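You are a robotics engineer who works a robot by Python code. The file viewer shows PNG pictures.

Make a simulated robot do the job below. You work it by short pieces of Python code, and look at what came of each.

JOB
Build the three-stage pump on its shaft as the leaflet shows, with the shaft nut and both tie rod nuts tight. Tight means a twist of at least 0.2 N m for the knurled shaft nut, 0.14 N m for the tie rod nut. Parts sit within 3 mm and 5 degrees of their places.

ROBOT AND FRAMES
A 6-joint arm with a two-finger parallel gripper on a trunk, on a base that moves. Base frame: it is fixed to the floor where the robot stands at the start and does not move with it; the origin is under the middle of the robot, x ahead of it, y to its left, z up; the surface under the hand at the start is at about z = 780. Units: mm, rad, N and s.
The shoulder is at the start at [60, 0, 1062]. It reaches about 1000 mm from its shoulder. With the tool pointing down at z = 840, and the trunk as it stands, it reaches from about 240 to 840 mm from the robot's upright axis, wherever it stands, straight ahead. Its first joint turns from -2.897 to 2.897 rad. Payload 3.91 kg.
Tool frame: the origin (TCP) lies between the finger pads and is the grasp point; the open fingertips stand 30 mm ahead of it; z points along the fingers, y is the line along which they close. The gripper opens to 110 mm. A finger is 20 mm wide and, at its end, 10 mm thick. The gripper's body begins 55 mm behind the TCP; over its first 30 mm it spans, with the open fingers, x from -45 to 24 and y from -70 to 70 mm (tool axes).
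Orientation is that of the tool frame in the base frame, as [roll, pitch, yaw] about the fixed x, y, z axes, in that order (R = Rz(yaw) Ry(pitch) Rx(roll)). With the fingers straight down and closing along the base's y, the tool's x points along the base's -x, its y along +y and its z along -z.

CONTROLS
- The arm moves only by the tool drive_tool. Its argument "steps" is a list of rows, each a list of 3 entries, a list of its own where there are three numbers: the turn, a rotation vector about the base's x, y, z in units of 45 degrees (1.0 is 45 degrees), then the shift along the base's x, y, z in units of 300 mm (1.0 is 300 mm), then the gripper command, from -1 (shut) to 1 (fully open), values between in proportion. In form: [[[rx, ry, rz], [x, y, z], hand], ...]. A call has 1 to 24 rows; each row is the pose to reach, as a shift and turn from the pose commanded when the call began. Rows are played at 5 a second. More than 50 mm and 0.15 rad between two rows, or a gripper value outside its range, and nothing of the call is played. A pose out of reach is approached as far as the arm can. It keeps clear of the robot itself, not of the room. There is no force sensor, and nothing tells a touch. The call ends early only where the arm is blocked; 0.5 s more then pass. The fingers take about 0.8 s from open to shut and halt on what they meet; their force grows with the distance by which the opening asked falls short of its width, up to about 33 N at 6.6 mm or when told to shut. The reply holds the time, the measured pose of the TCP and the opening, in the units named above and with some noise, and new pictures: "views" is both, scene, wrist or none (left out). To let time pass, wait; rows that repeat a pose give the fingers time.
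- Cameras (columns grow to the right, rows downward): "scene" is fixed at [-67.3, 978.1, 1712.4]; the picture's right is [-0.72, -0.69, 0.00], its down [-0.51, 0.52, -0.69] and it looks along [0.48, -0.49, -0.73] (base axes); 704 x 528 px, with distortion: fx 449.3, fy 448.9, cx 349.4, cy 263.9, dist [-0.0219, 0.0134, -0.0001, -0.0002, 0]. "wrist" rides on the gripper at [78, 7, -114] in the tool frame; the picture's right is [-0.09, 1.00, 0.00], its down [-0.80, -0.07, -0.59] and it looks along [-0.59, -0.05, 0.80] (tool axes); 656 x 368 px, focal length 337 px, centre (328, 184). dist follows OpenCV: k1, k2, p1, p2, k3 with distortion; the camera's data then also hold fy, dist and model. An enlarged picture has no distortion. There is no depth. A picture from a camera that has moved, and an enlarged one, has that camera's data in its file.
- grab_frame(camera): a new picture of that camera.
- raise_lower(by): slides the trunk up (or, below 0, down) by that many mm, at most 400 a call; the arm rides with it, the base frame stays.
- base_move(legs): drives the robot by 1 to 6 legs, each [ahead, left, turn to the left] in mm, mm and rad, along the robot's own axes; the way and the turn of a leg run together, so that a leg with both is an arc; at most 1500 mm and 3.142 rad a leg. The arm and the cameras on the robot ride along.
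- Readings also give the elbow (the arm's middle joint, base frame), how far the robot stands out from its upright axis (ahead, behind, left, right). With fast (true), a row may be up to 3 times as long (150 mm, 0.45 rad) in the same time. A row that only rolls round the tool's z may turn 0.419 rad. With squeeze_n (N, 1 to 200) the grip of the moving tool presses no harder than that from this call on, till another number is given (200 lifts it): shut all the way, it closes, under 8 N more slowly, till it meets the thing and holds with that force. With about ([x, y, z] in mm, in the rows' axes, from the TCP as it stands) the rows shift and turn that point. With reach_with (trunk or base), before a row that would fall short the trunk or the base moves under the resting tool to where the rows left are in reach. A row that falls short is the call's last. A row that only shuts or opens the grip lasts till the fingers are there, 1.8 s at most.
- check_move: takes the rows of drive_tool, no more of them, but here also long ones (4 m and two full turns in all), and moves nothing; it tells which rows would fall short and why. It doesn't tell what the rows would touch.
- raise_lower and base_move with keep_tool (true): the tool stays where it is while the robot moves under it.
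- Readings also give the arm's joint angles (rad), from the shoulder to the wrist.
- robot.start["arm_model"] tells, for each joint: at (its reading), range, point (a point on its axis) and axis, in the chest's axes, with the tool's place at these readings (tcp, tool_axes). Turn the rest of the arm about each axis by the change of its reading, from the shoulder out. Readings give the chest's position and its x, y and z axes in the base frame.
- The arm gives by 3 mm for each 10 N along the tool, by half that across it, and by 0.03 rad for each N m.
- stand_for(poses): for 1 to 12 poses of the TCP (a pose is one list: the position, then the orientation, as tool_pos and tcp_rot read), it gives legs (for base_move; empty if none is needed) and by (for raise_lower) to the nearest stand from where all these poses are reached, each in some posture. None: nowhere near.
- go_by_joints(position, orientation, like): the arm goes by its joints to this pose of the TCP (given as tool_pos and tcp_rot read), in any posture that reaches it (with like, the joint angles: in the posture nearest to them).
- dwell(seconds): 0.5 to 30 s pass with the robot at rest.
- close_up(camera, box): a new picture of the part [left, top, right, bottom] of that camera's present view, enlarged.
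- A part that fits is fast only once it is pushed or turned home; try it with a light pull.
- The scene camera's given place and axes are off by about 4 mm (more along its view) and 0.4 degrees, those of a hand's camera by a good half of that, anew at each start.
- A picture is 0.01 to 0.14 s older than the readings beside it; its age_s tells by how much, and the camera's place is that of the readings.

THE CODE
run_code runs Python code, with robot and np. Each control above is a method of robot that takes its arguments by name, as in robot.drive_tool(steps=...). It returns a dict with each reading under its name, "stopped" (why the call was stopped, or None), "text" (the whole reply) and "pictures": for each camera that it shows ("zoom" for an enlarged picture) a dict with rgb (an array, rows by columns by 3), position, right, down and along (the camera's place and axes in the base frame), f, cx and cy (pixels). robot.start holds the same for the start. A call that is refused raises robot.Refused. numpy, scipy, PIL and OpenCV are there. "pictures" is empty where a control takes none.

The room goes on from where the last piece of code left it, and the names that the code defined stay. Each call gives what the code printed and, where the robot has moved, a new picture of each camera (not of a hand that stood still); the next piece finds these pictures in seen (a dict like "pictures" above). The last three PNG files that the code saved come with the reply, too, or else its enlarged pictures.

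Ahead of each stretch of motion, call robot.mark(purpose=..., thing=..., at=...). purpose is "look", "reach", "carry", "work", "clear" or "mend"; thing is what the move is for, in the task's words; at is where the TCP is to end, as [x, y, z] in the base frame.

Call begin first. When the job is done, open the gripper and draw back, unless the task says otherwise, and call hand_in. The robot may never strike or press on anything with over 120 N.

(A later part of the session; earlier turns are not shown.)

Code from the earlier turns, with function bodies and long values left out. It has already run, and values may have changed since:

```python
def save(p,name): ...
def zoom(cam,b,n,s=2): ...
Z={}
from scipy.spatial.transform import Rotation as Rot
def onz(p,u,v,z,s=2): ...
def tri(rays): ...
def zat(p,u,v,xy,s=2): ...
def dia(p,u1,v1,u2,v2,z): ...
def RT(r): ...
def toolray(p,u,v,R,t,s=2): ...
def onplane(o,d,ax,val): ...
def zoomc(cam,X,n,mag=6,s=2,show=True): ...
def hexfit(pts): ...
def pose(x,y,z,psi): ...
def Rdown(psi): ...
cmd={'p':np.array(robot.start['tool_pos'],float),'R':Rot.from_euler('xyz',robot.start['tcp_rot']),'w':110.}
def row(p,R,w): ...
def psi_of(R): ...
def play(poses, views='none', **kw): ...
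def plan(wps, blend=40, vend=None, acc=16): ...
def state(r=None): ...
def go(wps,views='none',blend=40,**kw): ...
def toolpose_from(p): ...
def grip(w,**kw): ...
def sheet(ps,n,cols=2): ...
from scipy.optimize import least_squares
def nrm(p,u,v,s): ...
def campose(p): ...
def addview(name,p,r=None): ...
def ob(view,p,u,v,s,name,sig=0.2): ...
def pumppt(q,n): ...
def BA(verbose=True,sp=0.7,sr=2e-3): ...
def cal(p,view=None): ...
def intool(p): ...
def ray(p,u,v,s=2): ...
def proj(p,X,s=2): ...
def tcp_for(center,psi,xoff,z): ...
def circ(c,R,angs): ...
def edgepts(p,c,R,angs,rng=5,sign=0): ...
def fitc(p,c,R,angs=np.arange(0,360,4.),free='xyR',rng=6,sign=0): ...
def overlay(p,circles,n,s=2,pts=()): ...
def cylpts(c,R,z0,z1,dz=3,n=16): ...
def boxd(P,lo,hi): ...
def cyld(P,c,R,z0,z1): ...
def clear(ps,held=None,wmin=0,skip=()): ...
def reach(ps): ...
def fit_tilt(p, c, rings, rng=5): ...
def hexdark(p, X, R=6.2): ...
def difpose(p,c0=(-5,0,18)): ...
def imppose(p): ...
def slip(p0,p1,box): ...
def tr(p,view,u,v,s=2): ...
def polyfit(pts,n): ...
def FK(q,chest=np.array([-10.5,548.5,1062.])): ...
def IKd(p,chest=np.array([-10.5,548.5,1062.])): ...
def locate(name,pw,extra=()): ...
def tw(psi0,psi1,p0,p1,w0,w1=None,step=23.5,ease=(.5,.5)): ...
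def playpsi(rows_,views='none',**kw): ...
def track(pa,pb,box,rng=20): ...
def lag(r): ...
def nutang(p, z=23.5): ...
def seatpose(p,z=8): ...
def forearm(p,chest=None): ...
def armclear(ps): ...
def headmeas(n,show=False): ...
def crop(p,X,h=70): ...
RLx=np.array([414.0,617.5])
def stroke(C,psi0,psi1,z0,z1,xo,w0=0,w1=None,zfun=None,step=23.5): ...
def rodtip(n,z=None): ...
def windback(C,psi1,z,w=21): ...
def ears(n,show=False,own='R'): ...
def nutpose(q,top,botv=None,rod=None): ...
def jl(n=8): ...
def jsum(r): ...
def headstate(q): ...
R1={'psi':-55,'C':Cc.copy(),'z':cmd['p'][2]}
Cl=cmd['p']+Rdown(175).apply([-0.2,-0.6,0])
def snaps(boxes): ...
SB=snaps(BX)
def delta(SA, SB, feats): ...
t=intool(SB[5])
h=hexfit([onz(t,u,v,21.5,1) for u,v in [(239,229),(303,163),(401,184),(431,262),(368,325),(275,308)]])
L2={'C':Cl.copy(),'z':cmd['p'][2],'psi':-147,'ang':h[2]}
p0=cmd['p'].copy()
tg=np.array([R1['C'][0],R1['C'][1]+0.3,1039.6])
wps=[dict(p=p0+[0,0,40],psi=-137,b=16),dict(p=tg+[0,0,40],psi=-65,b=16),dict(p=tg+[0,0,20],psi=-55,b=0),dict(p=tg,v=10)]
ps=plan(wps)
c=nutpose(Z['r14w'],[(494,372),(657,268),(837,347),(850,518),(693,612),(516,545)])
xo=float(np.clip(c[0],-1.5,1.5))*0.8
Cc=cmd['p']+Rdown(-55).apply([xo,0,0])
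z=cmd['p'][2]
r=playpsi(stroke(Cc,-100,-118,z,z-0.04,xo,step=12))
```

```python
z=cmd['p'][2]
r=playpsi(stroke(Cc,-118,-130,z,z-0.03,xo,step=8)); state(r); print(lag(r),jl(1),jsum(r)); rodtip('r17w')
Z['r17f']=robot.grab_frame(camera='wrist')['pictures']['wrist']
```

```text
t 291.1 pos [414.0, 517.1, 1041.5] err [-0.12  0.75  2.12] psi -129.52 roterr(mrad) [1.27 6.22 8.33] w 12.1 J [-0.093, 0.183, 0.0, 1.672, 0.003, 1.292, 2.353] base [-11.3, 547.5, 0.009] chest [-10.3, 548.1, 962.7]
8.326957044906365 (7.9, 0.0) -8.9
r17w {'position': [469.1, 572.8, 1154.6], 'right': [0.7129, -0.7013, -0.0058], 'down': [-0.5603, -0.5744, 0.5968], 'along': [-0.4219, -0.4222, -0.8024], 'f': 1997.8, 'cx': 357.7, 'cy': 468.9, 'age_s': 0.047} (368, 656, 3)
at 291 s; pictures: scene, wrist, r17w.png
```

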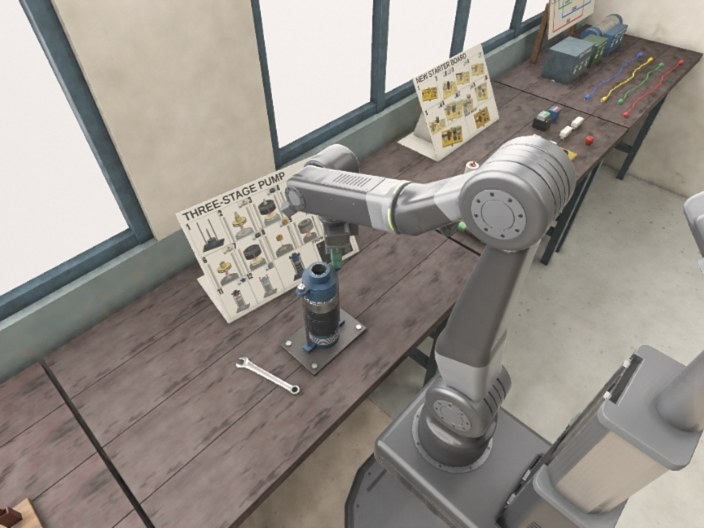

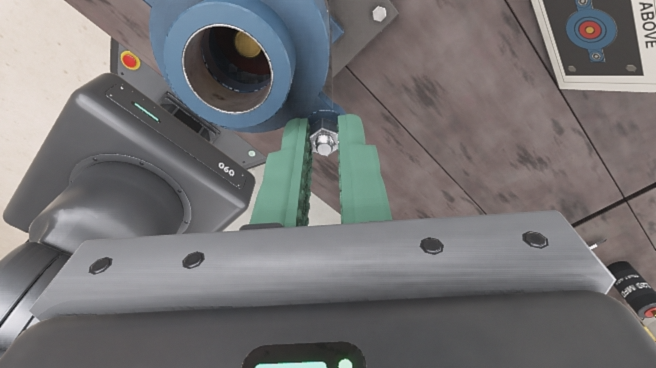

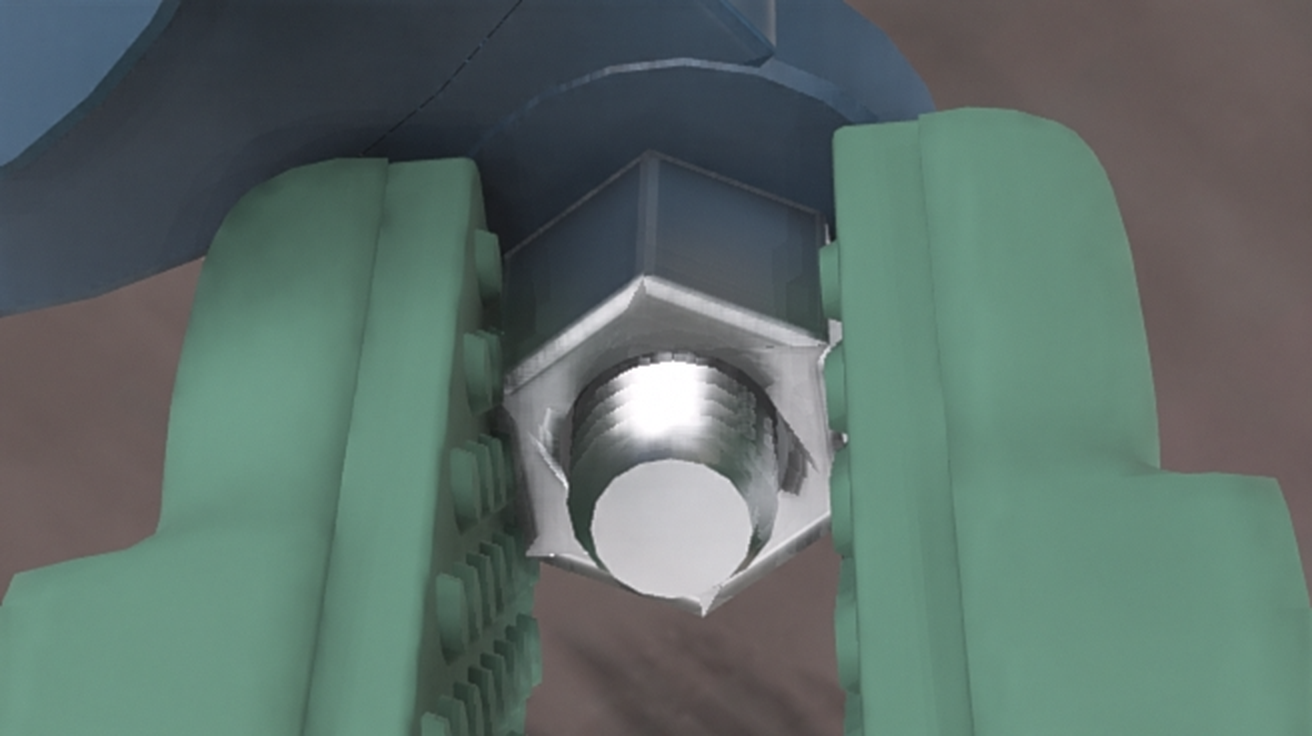

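```python
z=cmd['p'][2]
r=playpsi(stroke(Cc,-130,-152,z,z-0.05,xo,step=10)); state(r); print(lag(r),jl(1),jsum(r)); rodtip('r18w')
Z['r18s']=zoomc('scene',np.array([414.1,590,1020]),'r18s',mag=6)
```

```text
t 292.3 pos [412.8, 517.3, 1041.5] err [-1.08  0.65  2.17] psi -151.47 roterr(mrad) [-1.81 -2.11  9.31] w 12.2 J [-0.094, 0.18, 0.0, 1.677, -0.002, 1.285, 2.742] base [-11.2, 547.5, 0.009] chest [-10.2, 548.3, 962.7]
9.306507125315537 (6.1, 0.0) -4.9
r18w {'position': [485.6, 547.8, 1154.4], 'right': [0.3965, -0.918, 0.0004], 'down': [-0.7378, -0.3185, 0.5952], 'along': [-0.5462, -0.2363, -0.8036], 'f': 1997.8, 'cx': 357.7, 'cy': 468.9, 'age_s': 0.034} (368, 656, 3)
at 292 s; pictures: scene, wrist, r18w.png, r18s.png
```

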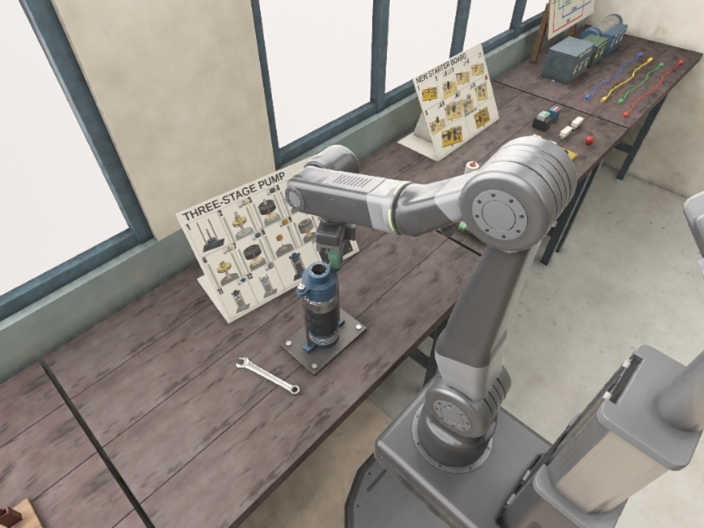

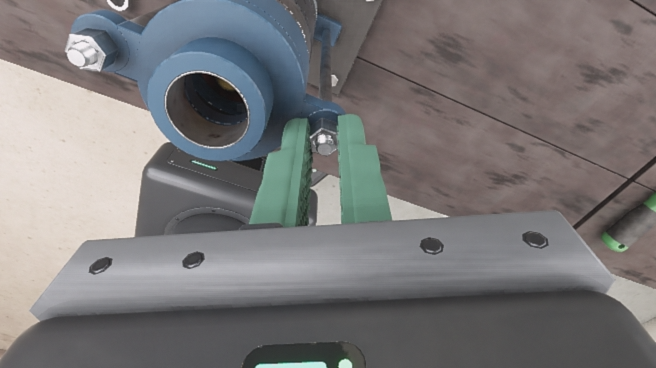

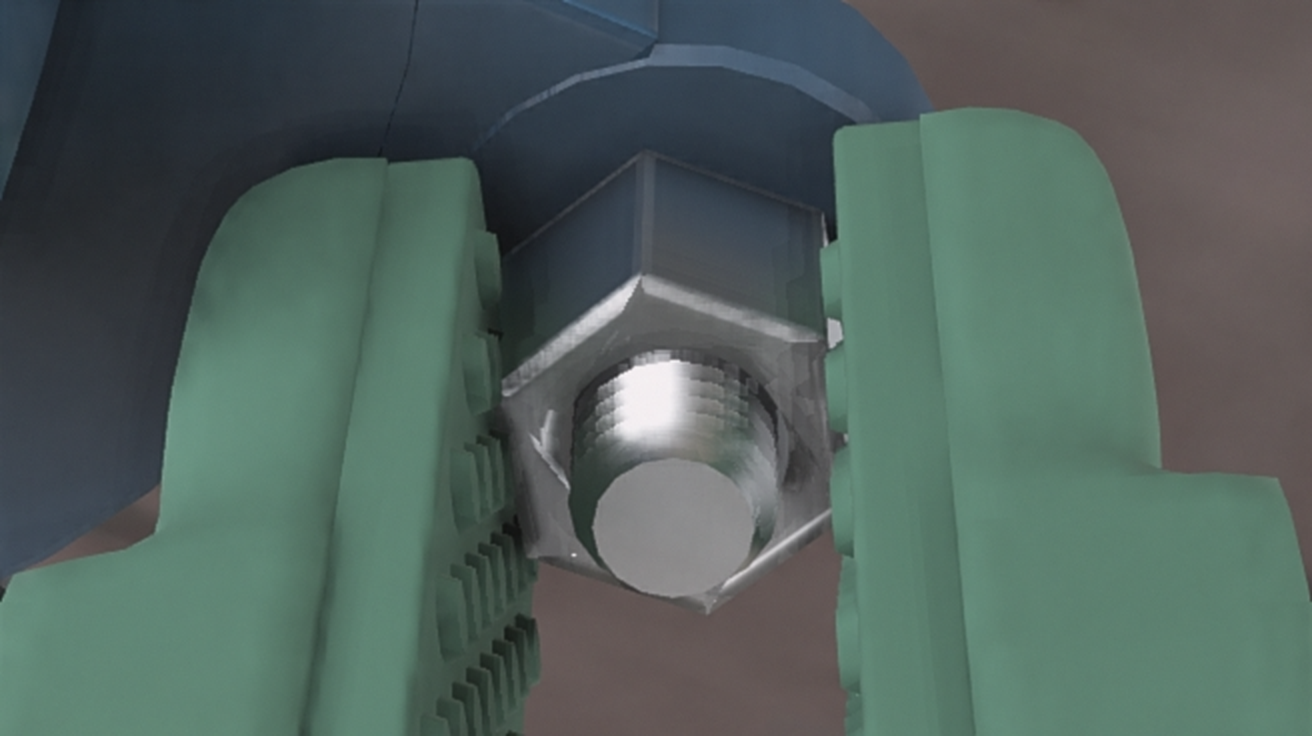

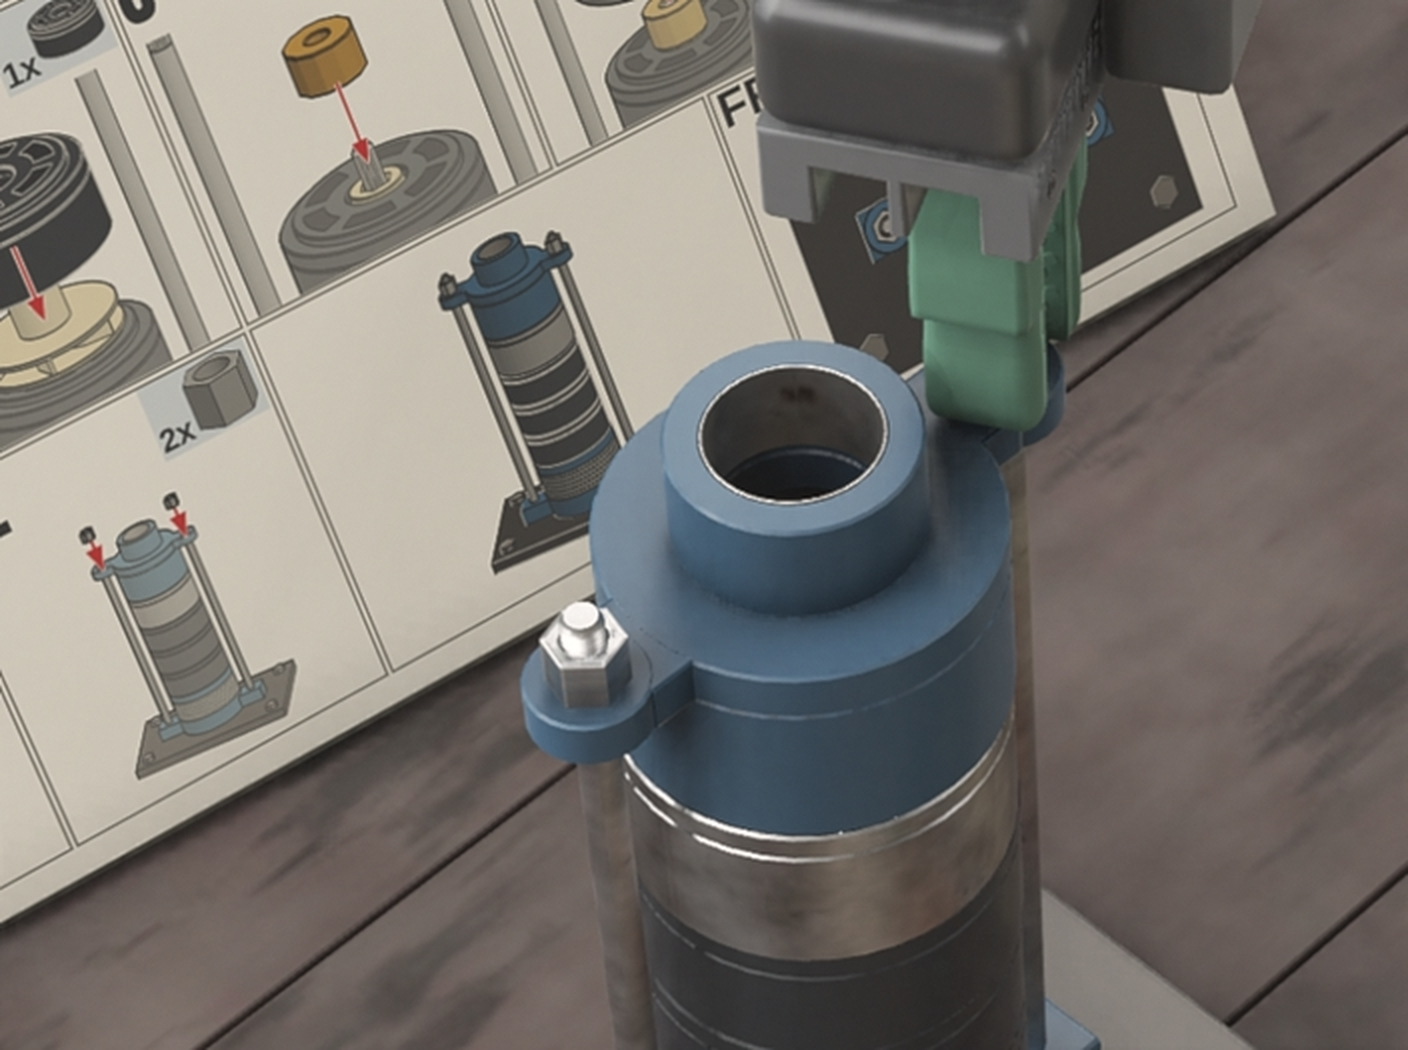

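```python
z=cmd['p'][2]
r=playpsi(stroke(Cc,-152,-164,z,z-0.03,xo,step=8)); state(r); print(lag(r),jl(1),jsum(r)); rodtip('r19w')
BX=[[40,30,150,92],[280,50,390,112],[150,90,260,152],[268,105,378,167],[400,0,510,62],[546,150,656,212],[480,60,590,122],[120,150,230,212]]
SA=snaps(BX); sheet(SA,'sa')
```

```text
t 293.2 pos [412.8, 517.3, 1041.4] err [-1.    0.46  2.1 ] psi -163.38 roterr(mrad) [ 1.37  4.57 10.74] w 12.2 J [-0.093, 0.182, 0.0, 1.674, 0.003, 1.288, 2.946] base [-11.2, 547.5, 0.009] chest [-10.3, 548.1, 962.7]
10.742114023755926 (5.8, 0.0) -9.3
r19w {'position': [489.8, 533.7, 1153.9], 'right': [0.1968, -0.9805, -0.0039], 'down': [-0.7864, -0.1602, 0.5965], 'along': [-0.5855, -0.1143, -0.8026], 'f': 1997.8, 'cx': 357.7, 'cy': 468.9, 'age_s': 0.054} (368, 656, 3)
at 293 s; pictures: scene, wrist, r19w.png, sa.png
```

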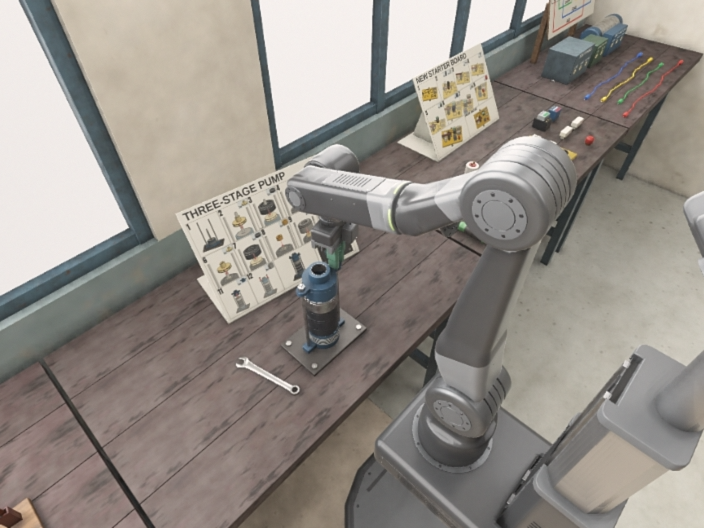

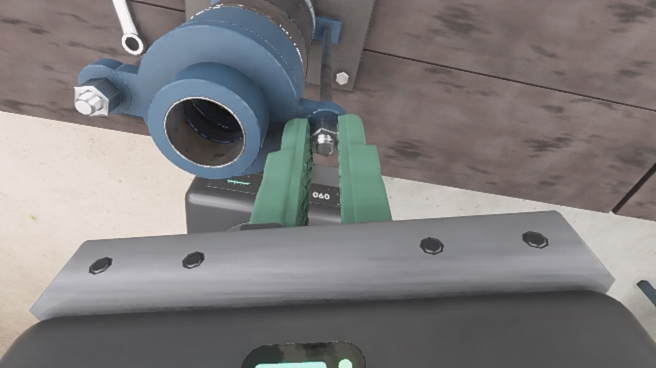

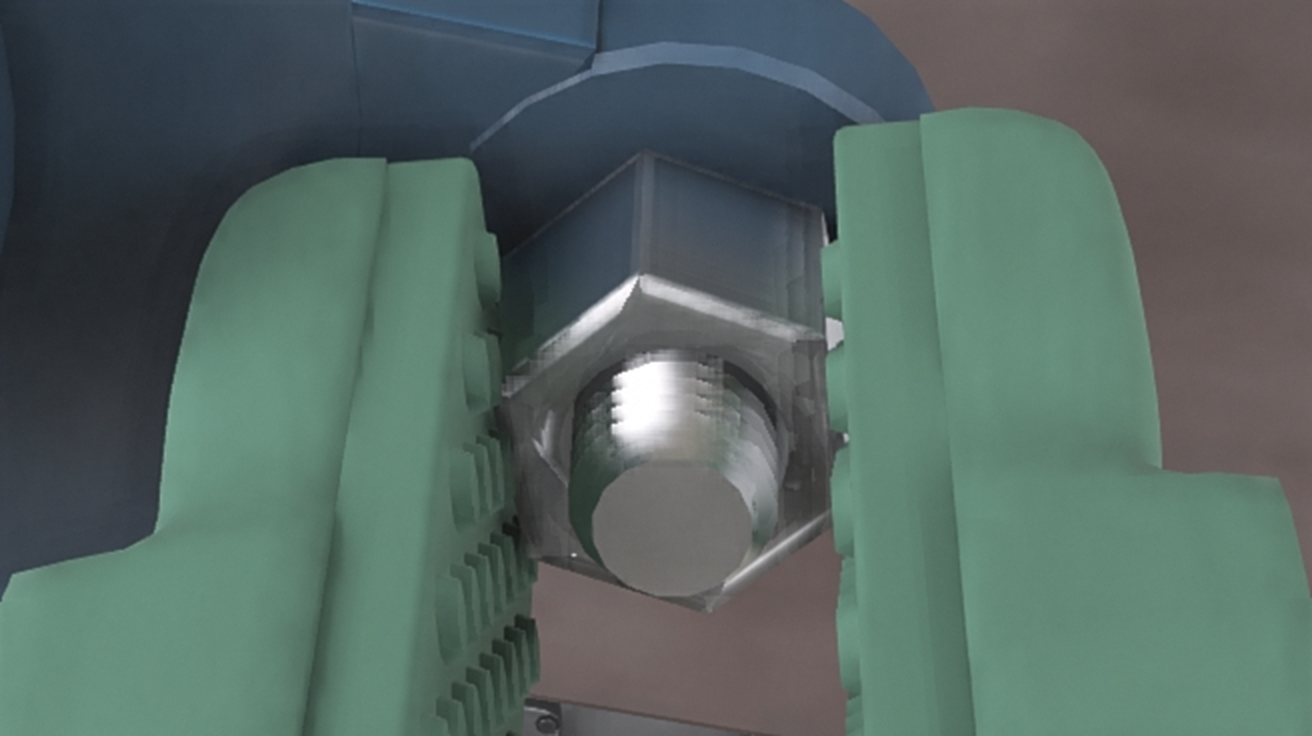

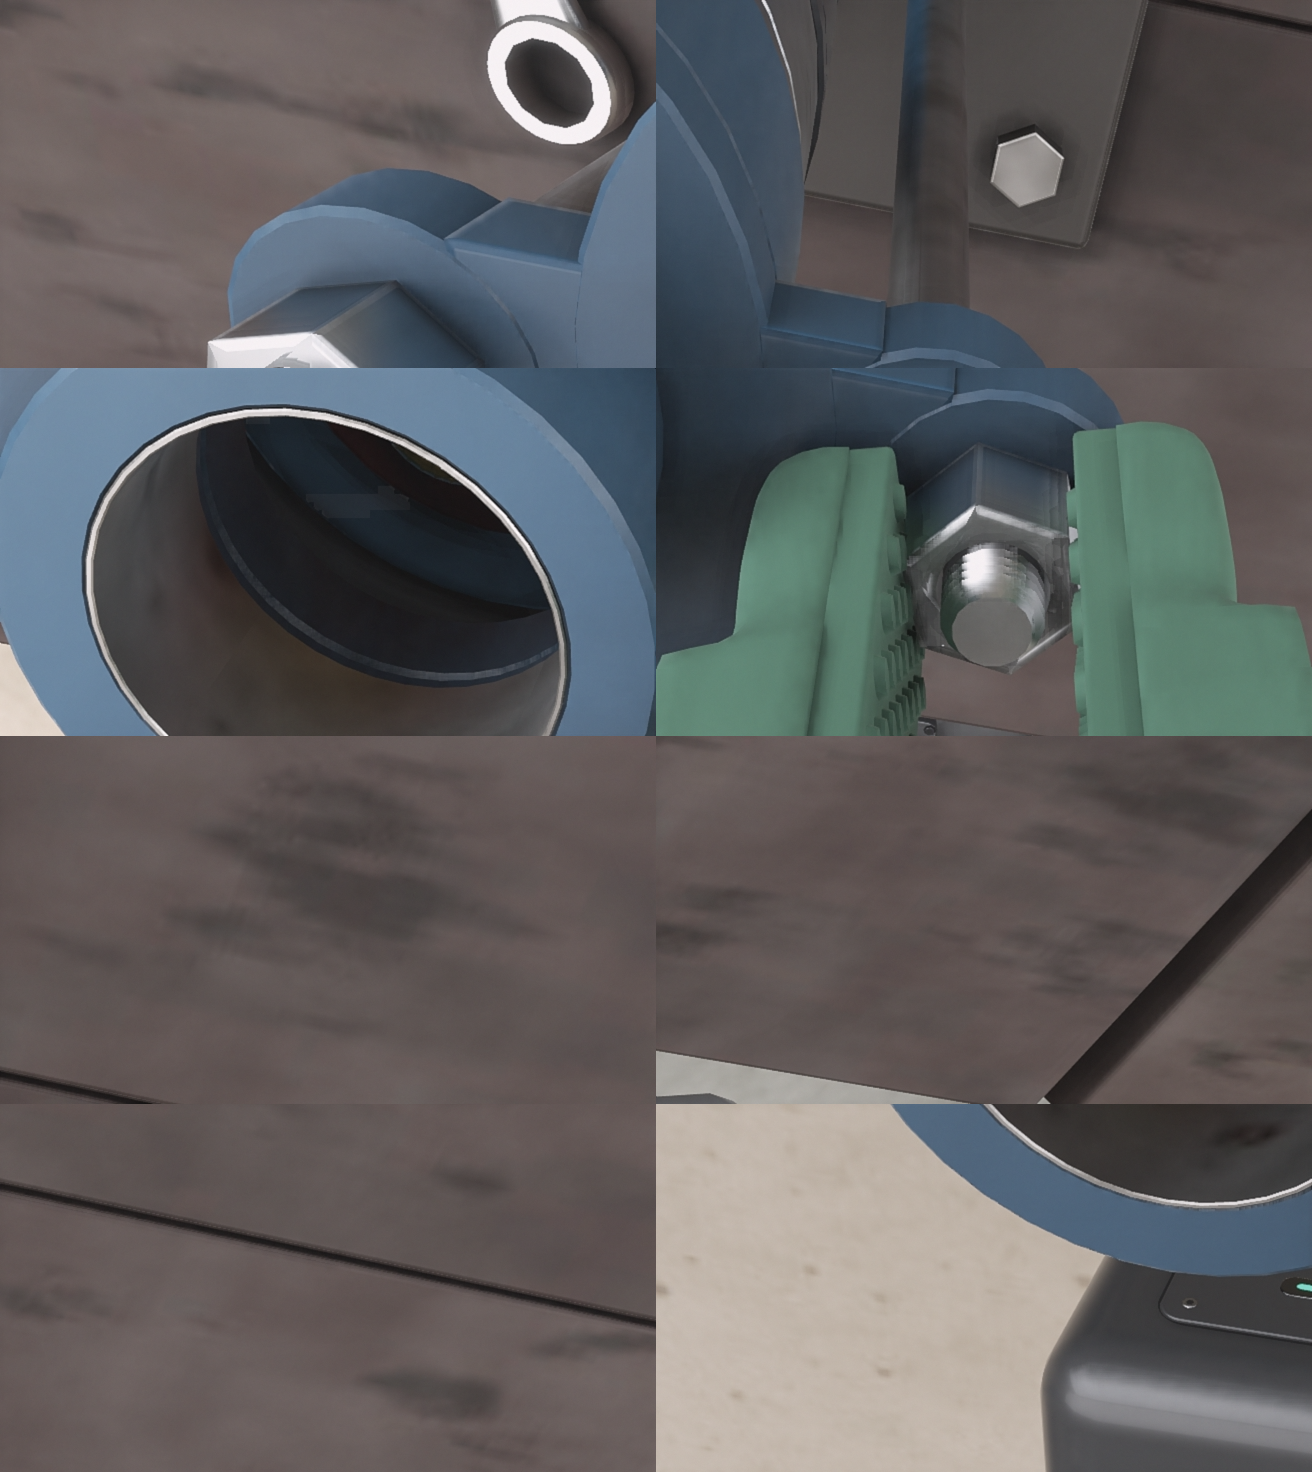

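```python
robot.mark(purpose='clear',thing='first tie rod nut',at=[414,517,1080])
r=grip(21); print(lag(r),jl(1),jsum(r))
SB=snaps(BX)
delta(SA,SB,[(0,(480,16,630,150),783),(0,(230,170,460,280),1007.6),(1,(320,115,420,220),793),(2,(70,25,330,230),1030),(3,(300,130,400,300),1022),(4,(160,30,540,230),778.5),(5,(370,30,630,330),778.5),(6,(340,40,540,330),778.5)])
rodtip('r20w'); Z['r20L']=zoomc('wrist',np.array([*RLx,1020]),'r20L',mag=6)
```

```text
grip 21.3 t 294.1
-1.2549743396541917 (-1.8, 0.0) 3.7
Traceback (most recent call last):
  File "code137", line 4, in <module>
    delta(SA,SB,[(0,(480,16,630,150),783),(0,(230,170,460,280),1007.6),(1,(320,115,420,220),793),(2,(70,25,330,230),1030),(3,(300,130,400,300),1022),(4,(160,30,540,230),778.5),(5,(370,30,630,330),778.5),(6,(340,40,540,330),778.5)])
    ~~~~~^^^^^^^^^^^^^^^^^^^^^^^^^^^^^^^^^^^^^^^^^^^^^^^^^^^^^^^^^^^^^^^^^^^^^^^^^^^^^^^^^^^^^^^^^^^^^^^^^^^^^^^^^^^^^^^^^^^^^^^^^^^^^^^^^^^^^^^^^^^^^^^^^^^^^^^^^^^^^^^^^^^^^^^^^^^^^^^^^^^^^^^^^^^^^^^^^^^^^^^^^^^^^^^^^^^^^^^^^^^^^^
  File "code130", line 5, in delta
    dd,cc=track(SA[k],SB[k],[2*x0,2*y0,2*x1,2*y1],rng=12); u,v=(x0+x1)/2,(y0+y1)/2
          ~~~~~^^^^^^^^^^^^^^^^^^^^^^^^^^^^^^^^^^^^^^^^^^
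  File "code67", line 6, in track
    return np.array([2*(j[1]-rng+sub(m[j[0],j[1]-1:j[1]+2])),2*(j[0]-rng+sub(m[j[0]-1:j[0]+2,j[1]]))]),round(float(m.max()),2)
                                                                         ~~~^^^^^^^^^^^^^^^^^^^^^^^
  File "code67", line 5, in sub
    def sub(v): return 0.5*(v[0]-v[2])/(v[0]-2*v[1]+v[2])
                                 ~^^^
IndexError: index 2 is out of bounds for axis 0 with size 2
at 294 s; pictures: scene, wrist, 648_zoom.png, 649_zoom.png, 650_zoom.png
```

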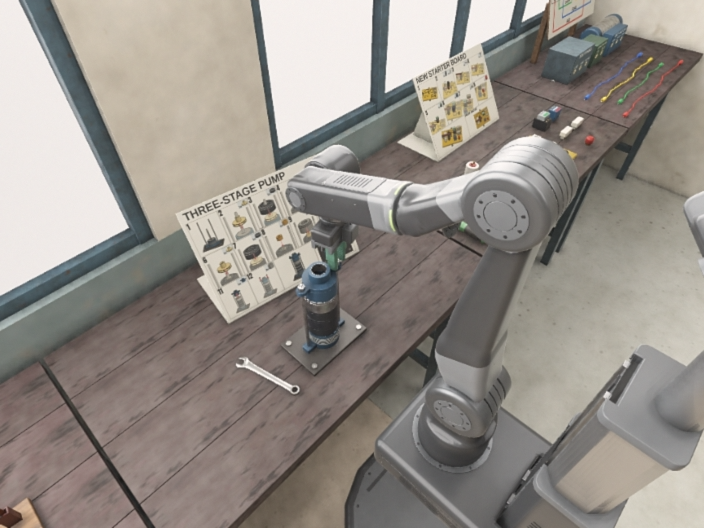

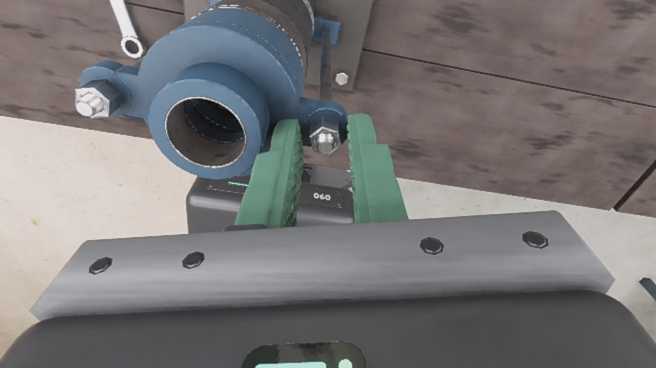

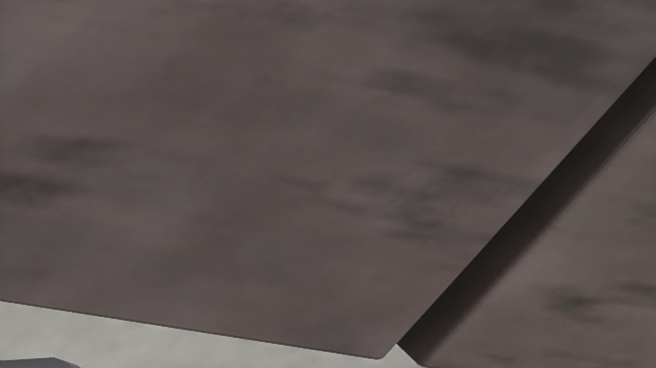

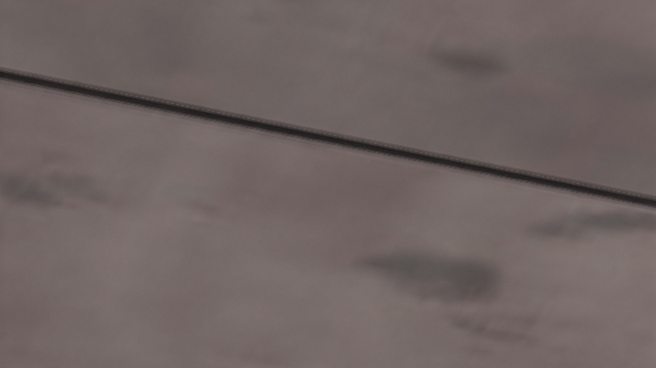

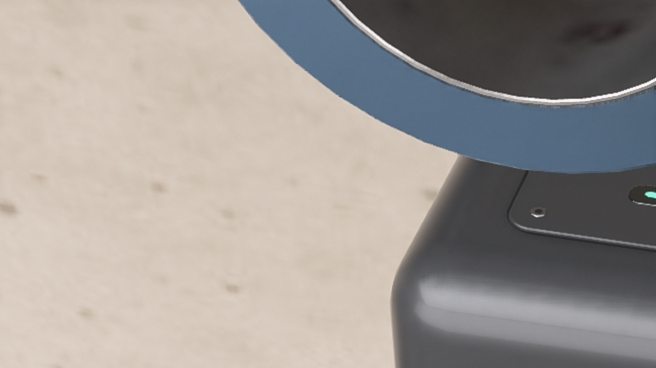

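```python
_track=track
def delta(SA,SB,feats,rng=24):
    R0,t0=toolpose_from(SA[0]); X=[];UV=[]
    for k,(x0,y0,x1,y1),zw in feats:
        dd,cc=track(SA[k],SB[k],[2*x0,2*y0,2*x1,2*y1],rng=rng); u,v=(x0+x1)/2,(y0+y1)/2
        P=onz(cal(SA[k]),u,v,zw,1); X.append(R0.inv().apply(P-t0)); UV.append((k,dd/2)); print(k,dd/2,cc,end='; ')
    X=np.array(X)
    def f(y):
        Xn=Rot.from_rotvec(y[:3]*1e-3).inv().apply(X-y[3:]); o=[]
        for a,b,(k,dd) in zip(X,Xn,UV): tp=intool(SA[k]); o+=list(proj(tp,b,1)[0]-proj(tp,a,1)[0]-dd)
        return np.array(o)
    s=least_squares(f,np.zeros(6),loss='soft_l1',f_scale=.3); print('\nrot mrad',s.x[:3],'shift',s.x[3:],'res',np.abs(s.fun).mean())
delta(SA,SB,[(0,(480,26,620,150),783),(0,(230,170,460,280),1007.6),(1,(320,115,420,220),793),(2,(70,26,330,230),1030),(3,(300,130,400,300),1022),(4,(160,30,540,230),778.5),(5,(370,30,630,330),778.5),(6,(340,40,540,330),778.5)])
rodtip('r20w'); Z['r20L']=zoomc('wrist',np.array([*RLx,1020]),'r20L',mag=6)
```

```text
0 [-2.28 18.86] 0.99; 0 [ 4.27 10.51] 0.98; 1 [-3.02  1.96] 1.0; 2 [6.25 0.34] 0.99; 3 [ 3.98 -7.12] 0.77; 4 [-7.92 -6.3 ] 0.98; 5 [  6.46 -18.58] 0.98; 6 [ -1.27 -14.01] 0.98; 
rot mrad [-6.45  3.94 10.89] shift [-0.4  -0.57 -0.46] res 0.40929295513806885
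r20w {'position': [488.2, 532.8, 1155.0], 'right': [0.1893, -0.9819, 0.0024], 'down': [-0.7916, -0.1512, 0.5921], 'along': [-0.5809, -0.1139, -0.8059], 'f': 1997.8, 'cx': 357.7, 'cy': 468.9, 'age_s': 0.024} (368, 656, 3)
at 294 s; pictures: r20w.png, r20L.png
```

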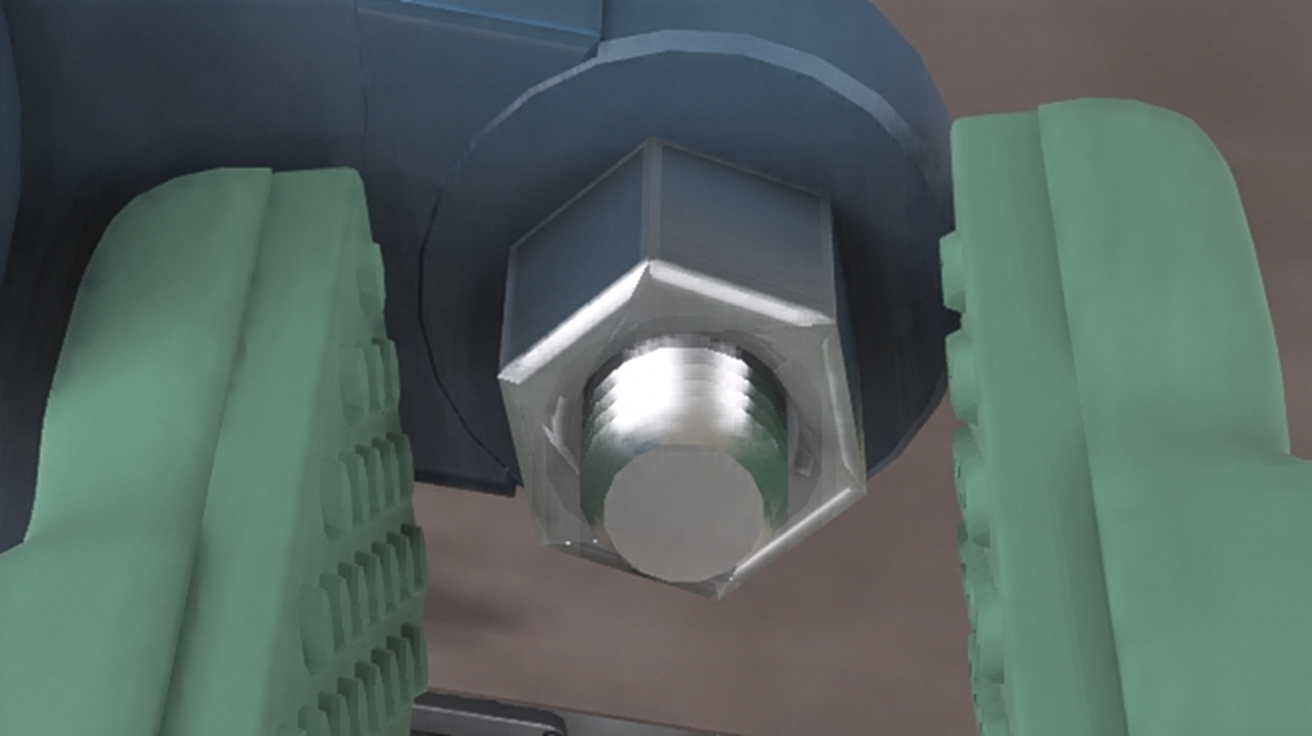

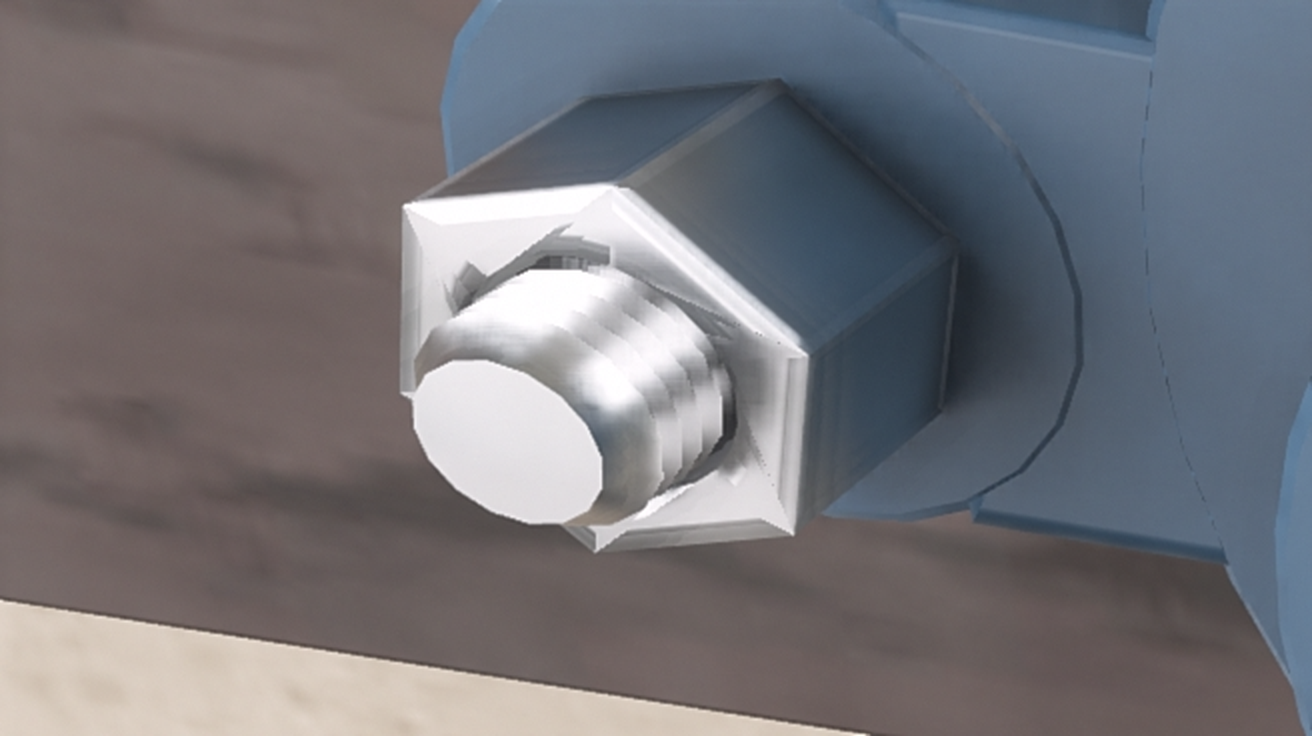

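```python
pl=cal(Z['r20L']); print(hexfit([onz(pl,u,v,1018.3) for u,v in [(400,394),(402,205),(618,186),(808,353),(795,535),(596,553)]]))
psi2=-73.3
p0=cmd['p'].copy(); tg=np.array([L2['C'][0]+0.2,L2['C'][1]-0.6,1039.0]); print(p0,tg)
wps=[dict(p=p0+[0,0,40],psi=-154,b=16),dict(p=tg+[0,0,40],psi=psi2-10,b=16),dict(p=tg+[0,0,20],psi=psi2,b=0),dict(p=tg,v=10)]
ps=plan(wps); print(len(ps)); clear(ps,skip=('shaft',))
robot.mark(purpose='reach',thing='second tie rod nut',at=[414.0,617.5,1040.5])
r=go(wps); cmd['psi']=psi2
rodtip('l11w'); print(lag(r),jl(1),jsum(r))
```

```text
(array([412.88, 618.62]), np.float64(7.55), np.float64(46.2), np.float64(0.15))
[ 413.8   516.84 1039.3 ] [ 415.08  615.87 1039.  ]
16
{('rodL', 'finger'): (5.9, [415.0, 617.0, 1052.0]), ('rodR', 'finger'): (5.5, [414.0, 518.0, 1051.0]), ('head', 'finger'): (3.6, [414.0, 518.0, 1061.0])}
16 rows
t 297.8 pos [415.1, 617.8, 1041.5] err [0.02 1.93 2.5 ] psi -73.54 roterr(mrad) [-4.   -0.57 -4.27] w 21.3 J [-0.365, 0.194, 0.0, 1.662, -0.003, 1.288, 1.653] base [-11.2, 547.5, 0.009] chest [-10.2, 548.4, 962.7]
l11w {'position': [398.5, 694.1, 1154.2], 'right': [0.9803, 0.1977, -0.0018], 'down': [0.1595, -0.7858, 0.5976], 'along': [0.1167, -0.5861, -0.8018], 'f': 1997.8, 'cx': 357.7, 'cy': 468.9, 'age_s': 0.052} (368, 656, 3)
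-4.267491371834412 (-5.5, 0.0) 8.7
at 298 s; pictures: scene, wrist, l11w.png
```

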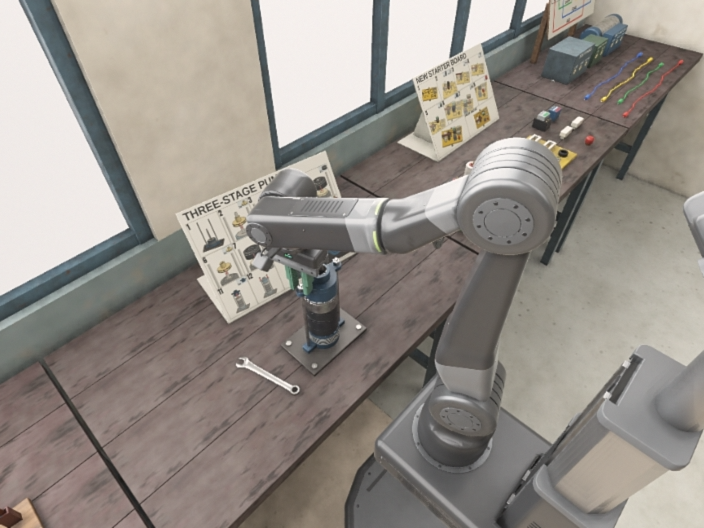

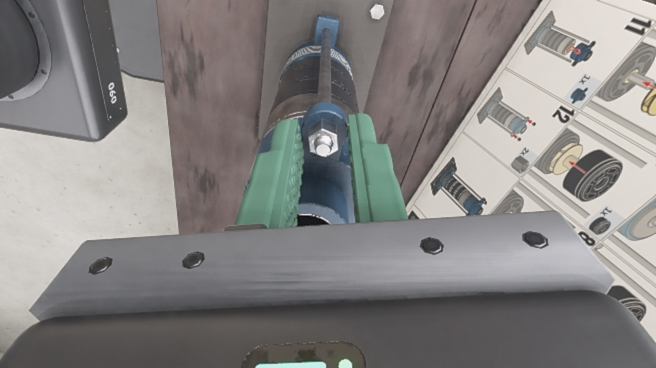

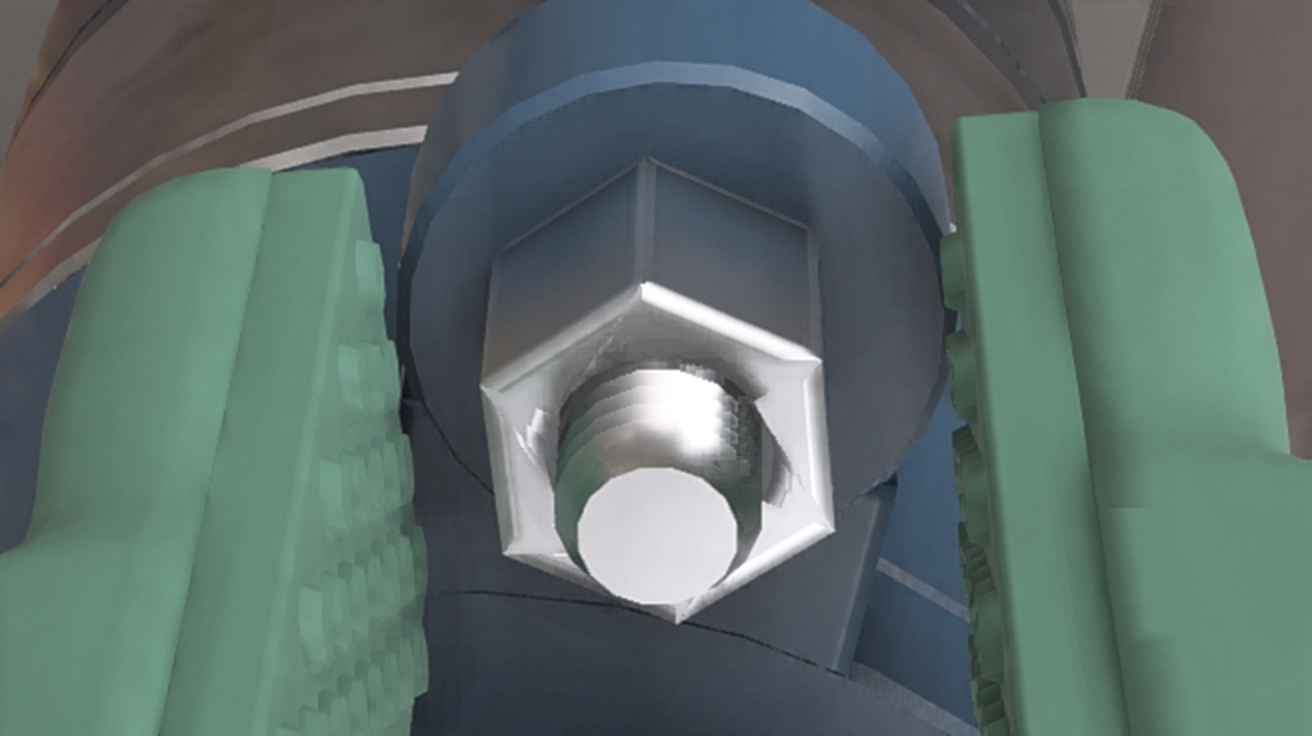

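```python
c=nutpose(Z['l11w'],[(479,386),(643,282),(822,361),(836,531),(678,625),(502,556)])
xo=float(np.clip(c[0],-1.5,1.5))*0.8; Cl=cmd['p']+Rdown(psi2).apply([xo,-0.2,0]); z=cmd['p'][2]
robot.mark(purpose='work',thing='second tie rod nut',at=[414.0,617.5,1040.5])
r=playpsi([(cmd['p'].copy(),psi2,0)]+stroke(Cl,psi2,psi2-10,z,z-0.02,xo,step=5)); state(r); print(lag(r),jl(1),jsum(r)); rodtip('l12w')
```

```text
nut top [ 0.83 -0.51 21.56] ang 0.2 res 0.08
ear (array([ 0.83, -0.04, 32.94, 10.35]), 0.037, 44) below nut top 11.382721746051288
t 299.3 pos [413.1, 618.8, 1040.3] err [-1.68  3.01  1.32] psi -82.65 roterr(mrad) [-0.8  -1.7  11.27] w 13.0 J [-0.363, 0.192, 0.0, 1.663, -0.002, 1.285, 1.806] base [-11.3, 547.5, 0.009] chest [-10.5, 548.2, 962.7]
11.267406327857088 (10.1, 0.0) -10.9
l12w {'position': [410.7, 696.4, 1154.5], 'right': [0.9992, 0.04, 0.0026], 'down': [0.0305, -0.8028, 0.5955], 'along': [0.026, -0.5949, -0.8033], 'f': 1997.8, 'cx': 357.7, 'cy': 468.9, 'age_s': 0.024} (368, 656, 3)
at 299 s; pictures: scene, wrist, l12w.png
```

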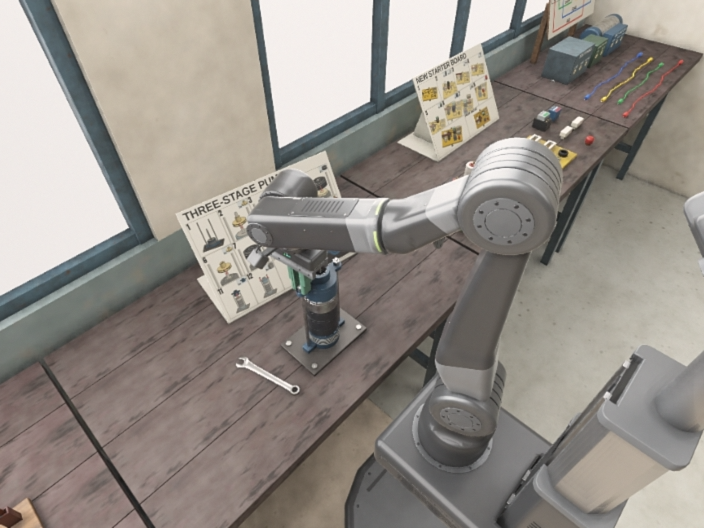

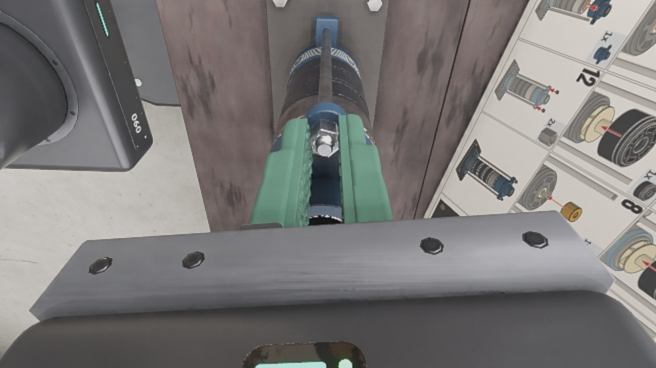

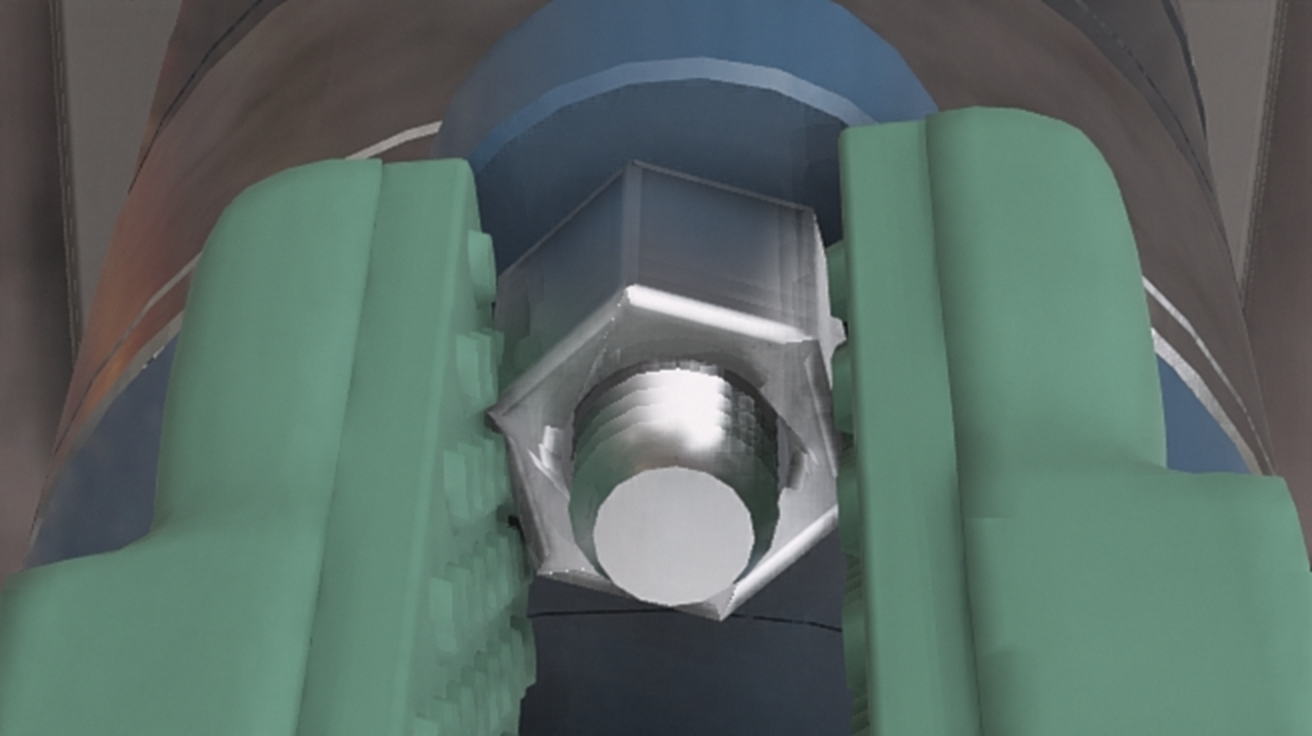

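```python
p0=cmd['p'].copy()
robot.mark(purpose='clear',thing='pump',at=[360,490,1160])
r=grip(21); print('after release',lag(r),jl(1),jsum(r))
wps=[dict(p=p0+[0,0,75],b=35),dict(p=[360,490,1160],w=110)]
ps=plan(wps); clear(ps,skip=('shaft',))
r=go(wps)
Z['f1']=zoomc('scene',np.array([414.1,567,1000]),'f1',mag=6)
Z['f2']=zoomc('scene',np.array([414.1,567,870]),'f2',mag=5)
Z['f3']=zoomc('scene',np.array([640,480,900]),'f3',mag=3)
```

```text
grip 20.9 t 300.2
after release 2.2690001227945222 (1.0, 0.0) 0.1
{('rodL', 'finger'): (6.2, [414.0, 617.0, 1052.0]), ('head', 'finger'): (7.6, [414.0, 617.0, 1045.0])}
7 rows
t 302.1 pos [359.7, 493.1, 1161.7] err [-0.3  3.1  1.7] psi -83.17 roterr(mrad) [-1.06  0.47  2.27] w 109.9 J [-0.03, -0.007, 0.0, 1.513, 0.0, 1.637, 1.484] base [-11.2, 547.5, 0.009] chest [-10.6, 548.0, 962.7]
at 302 s; pictures: scene, wrist, f1.png, f2.png, f3.png
```

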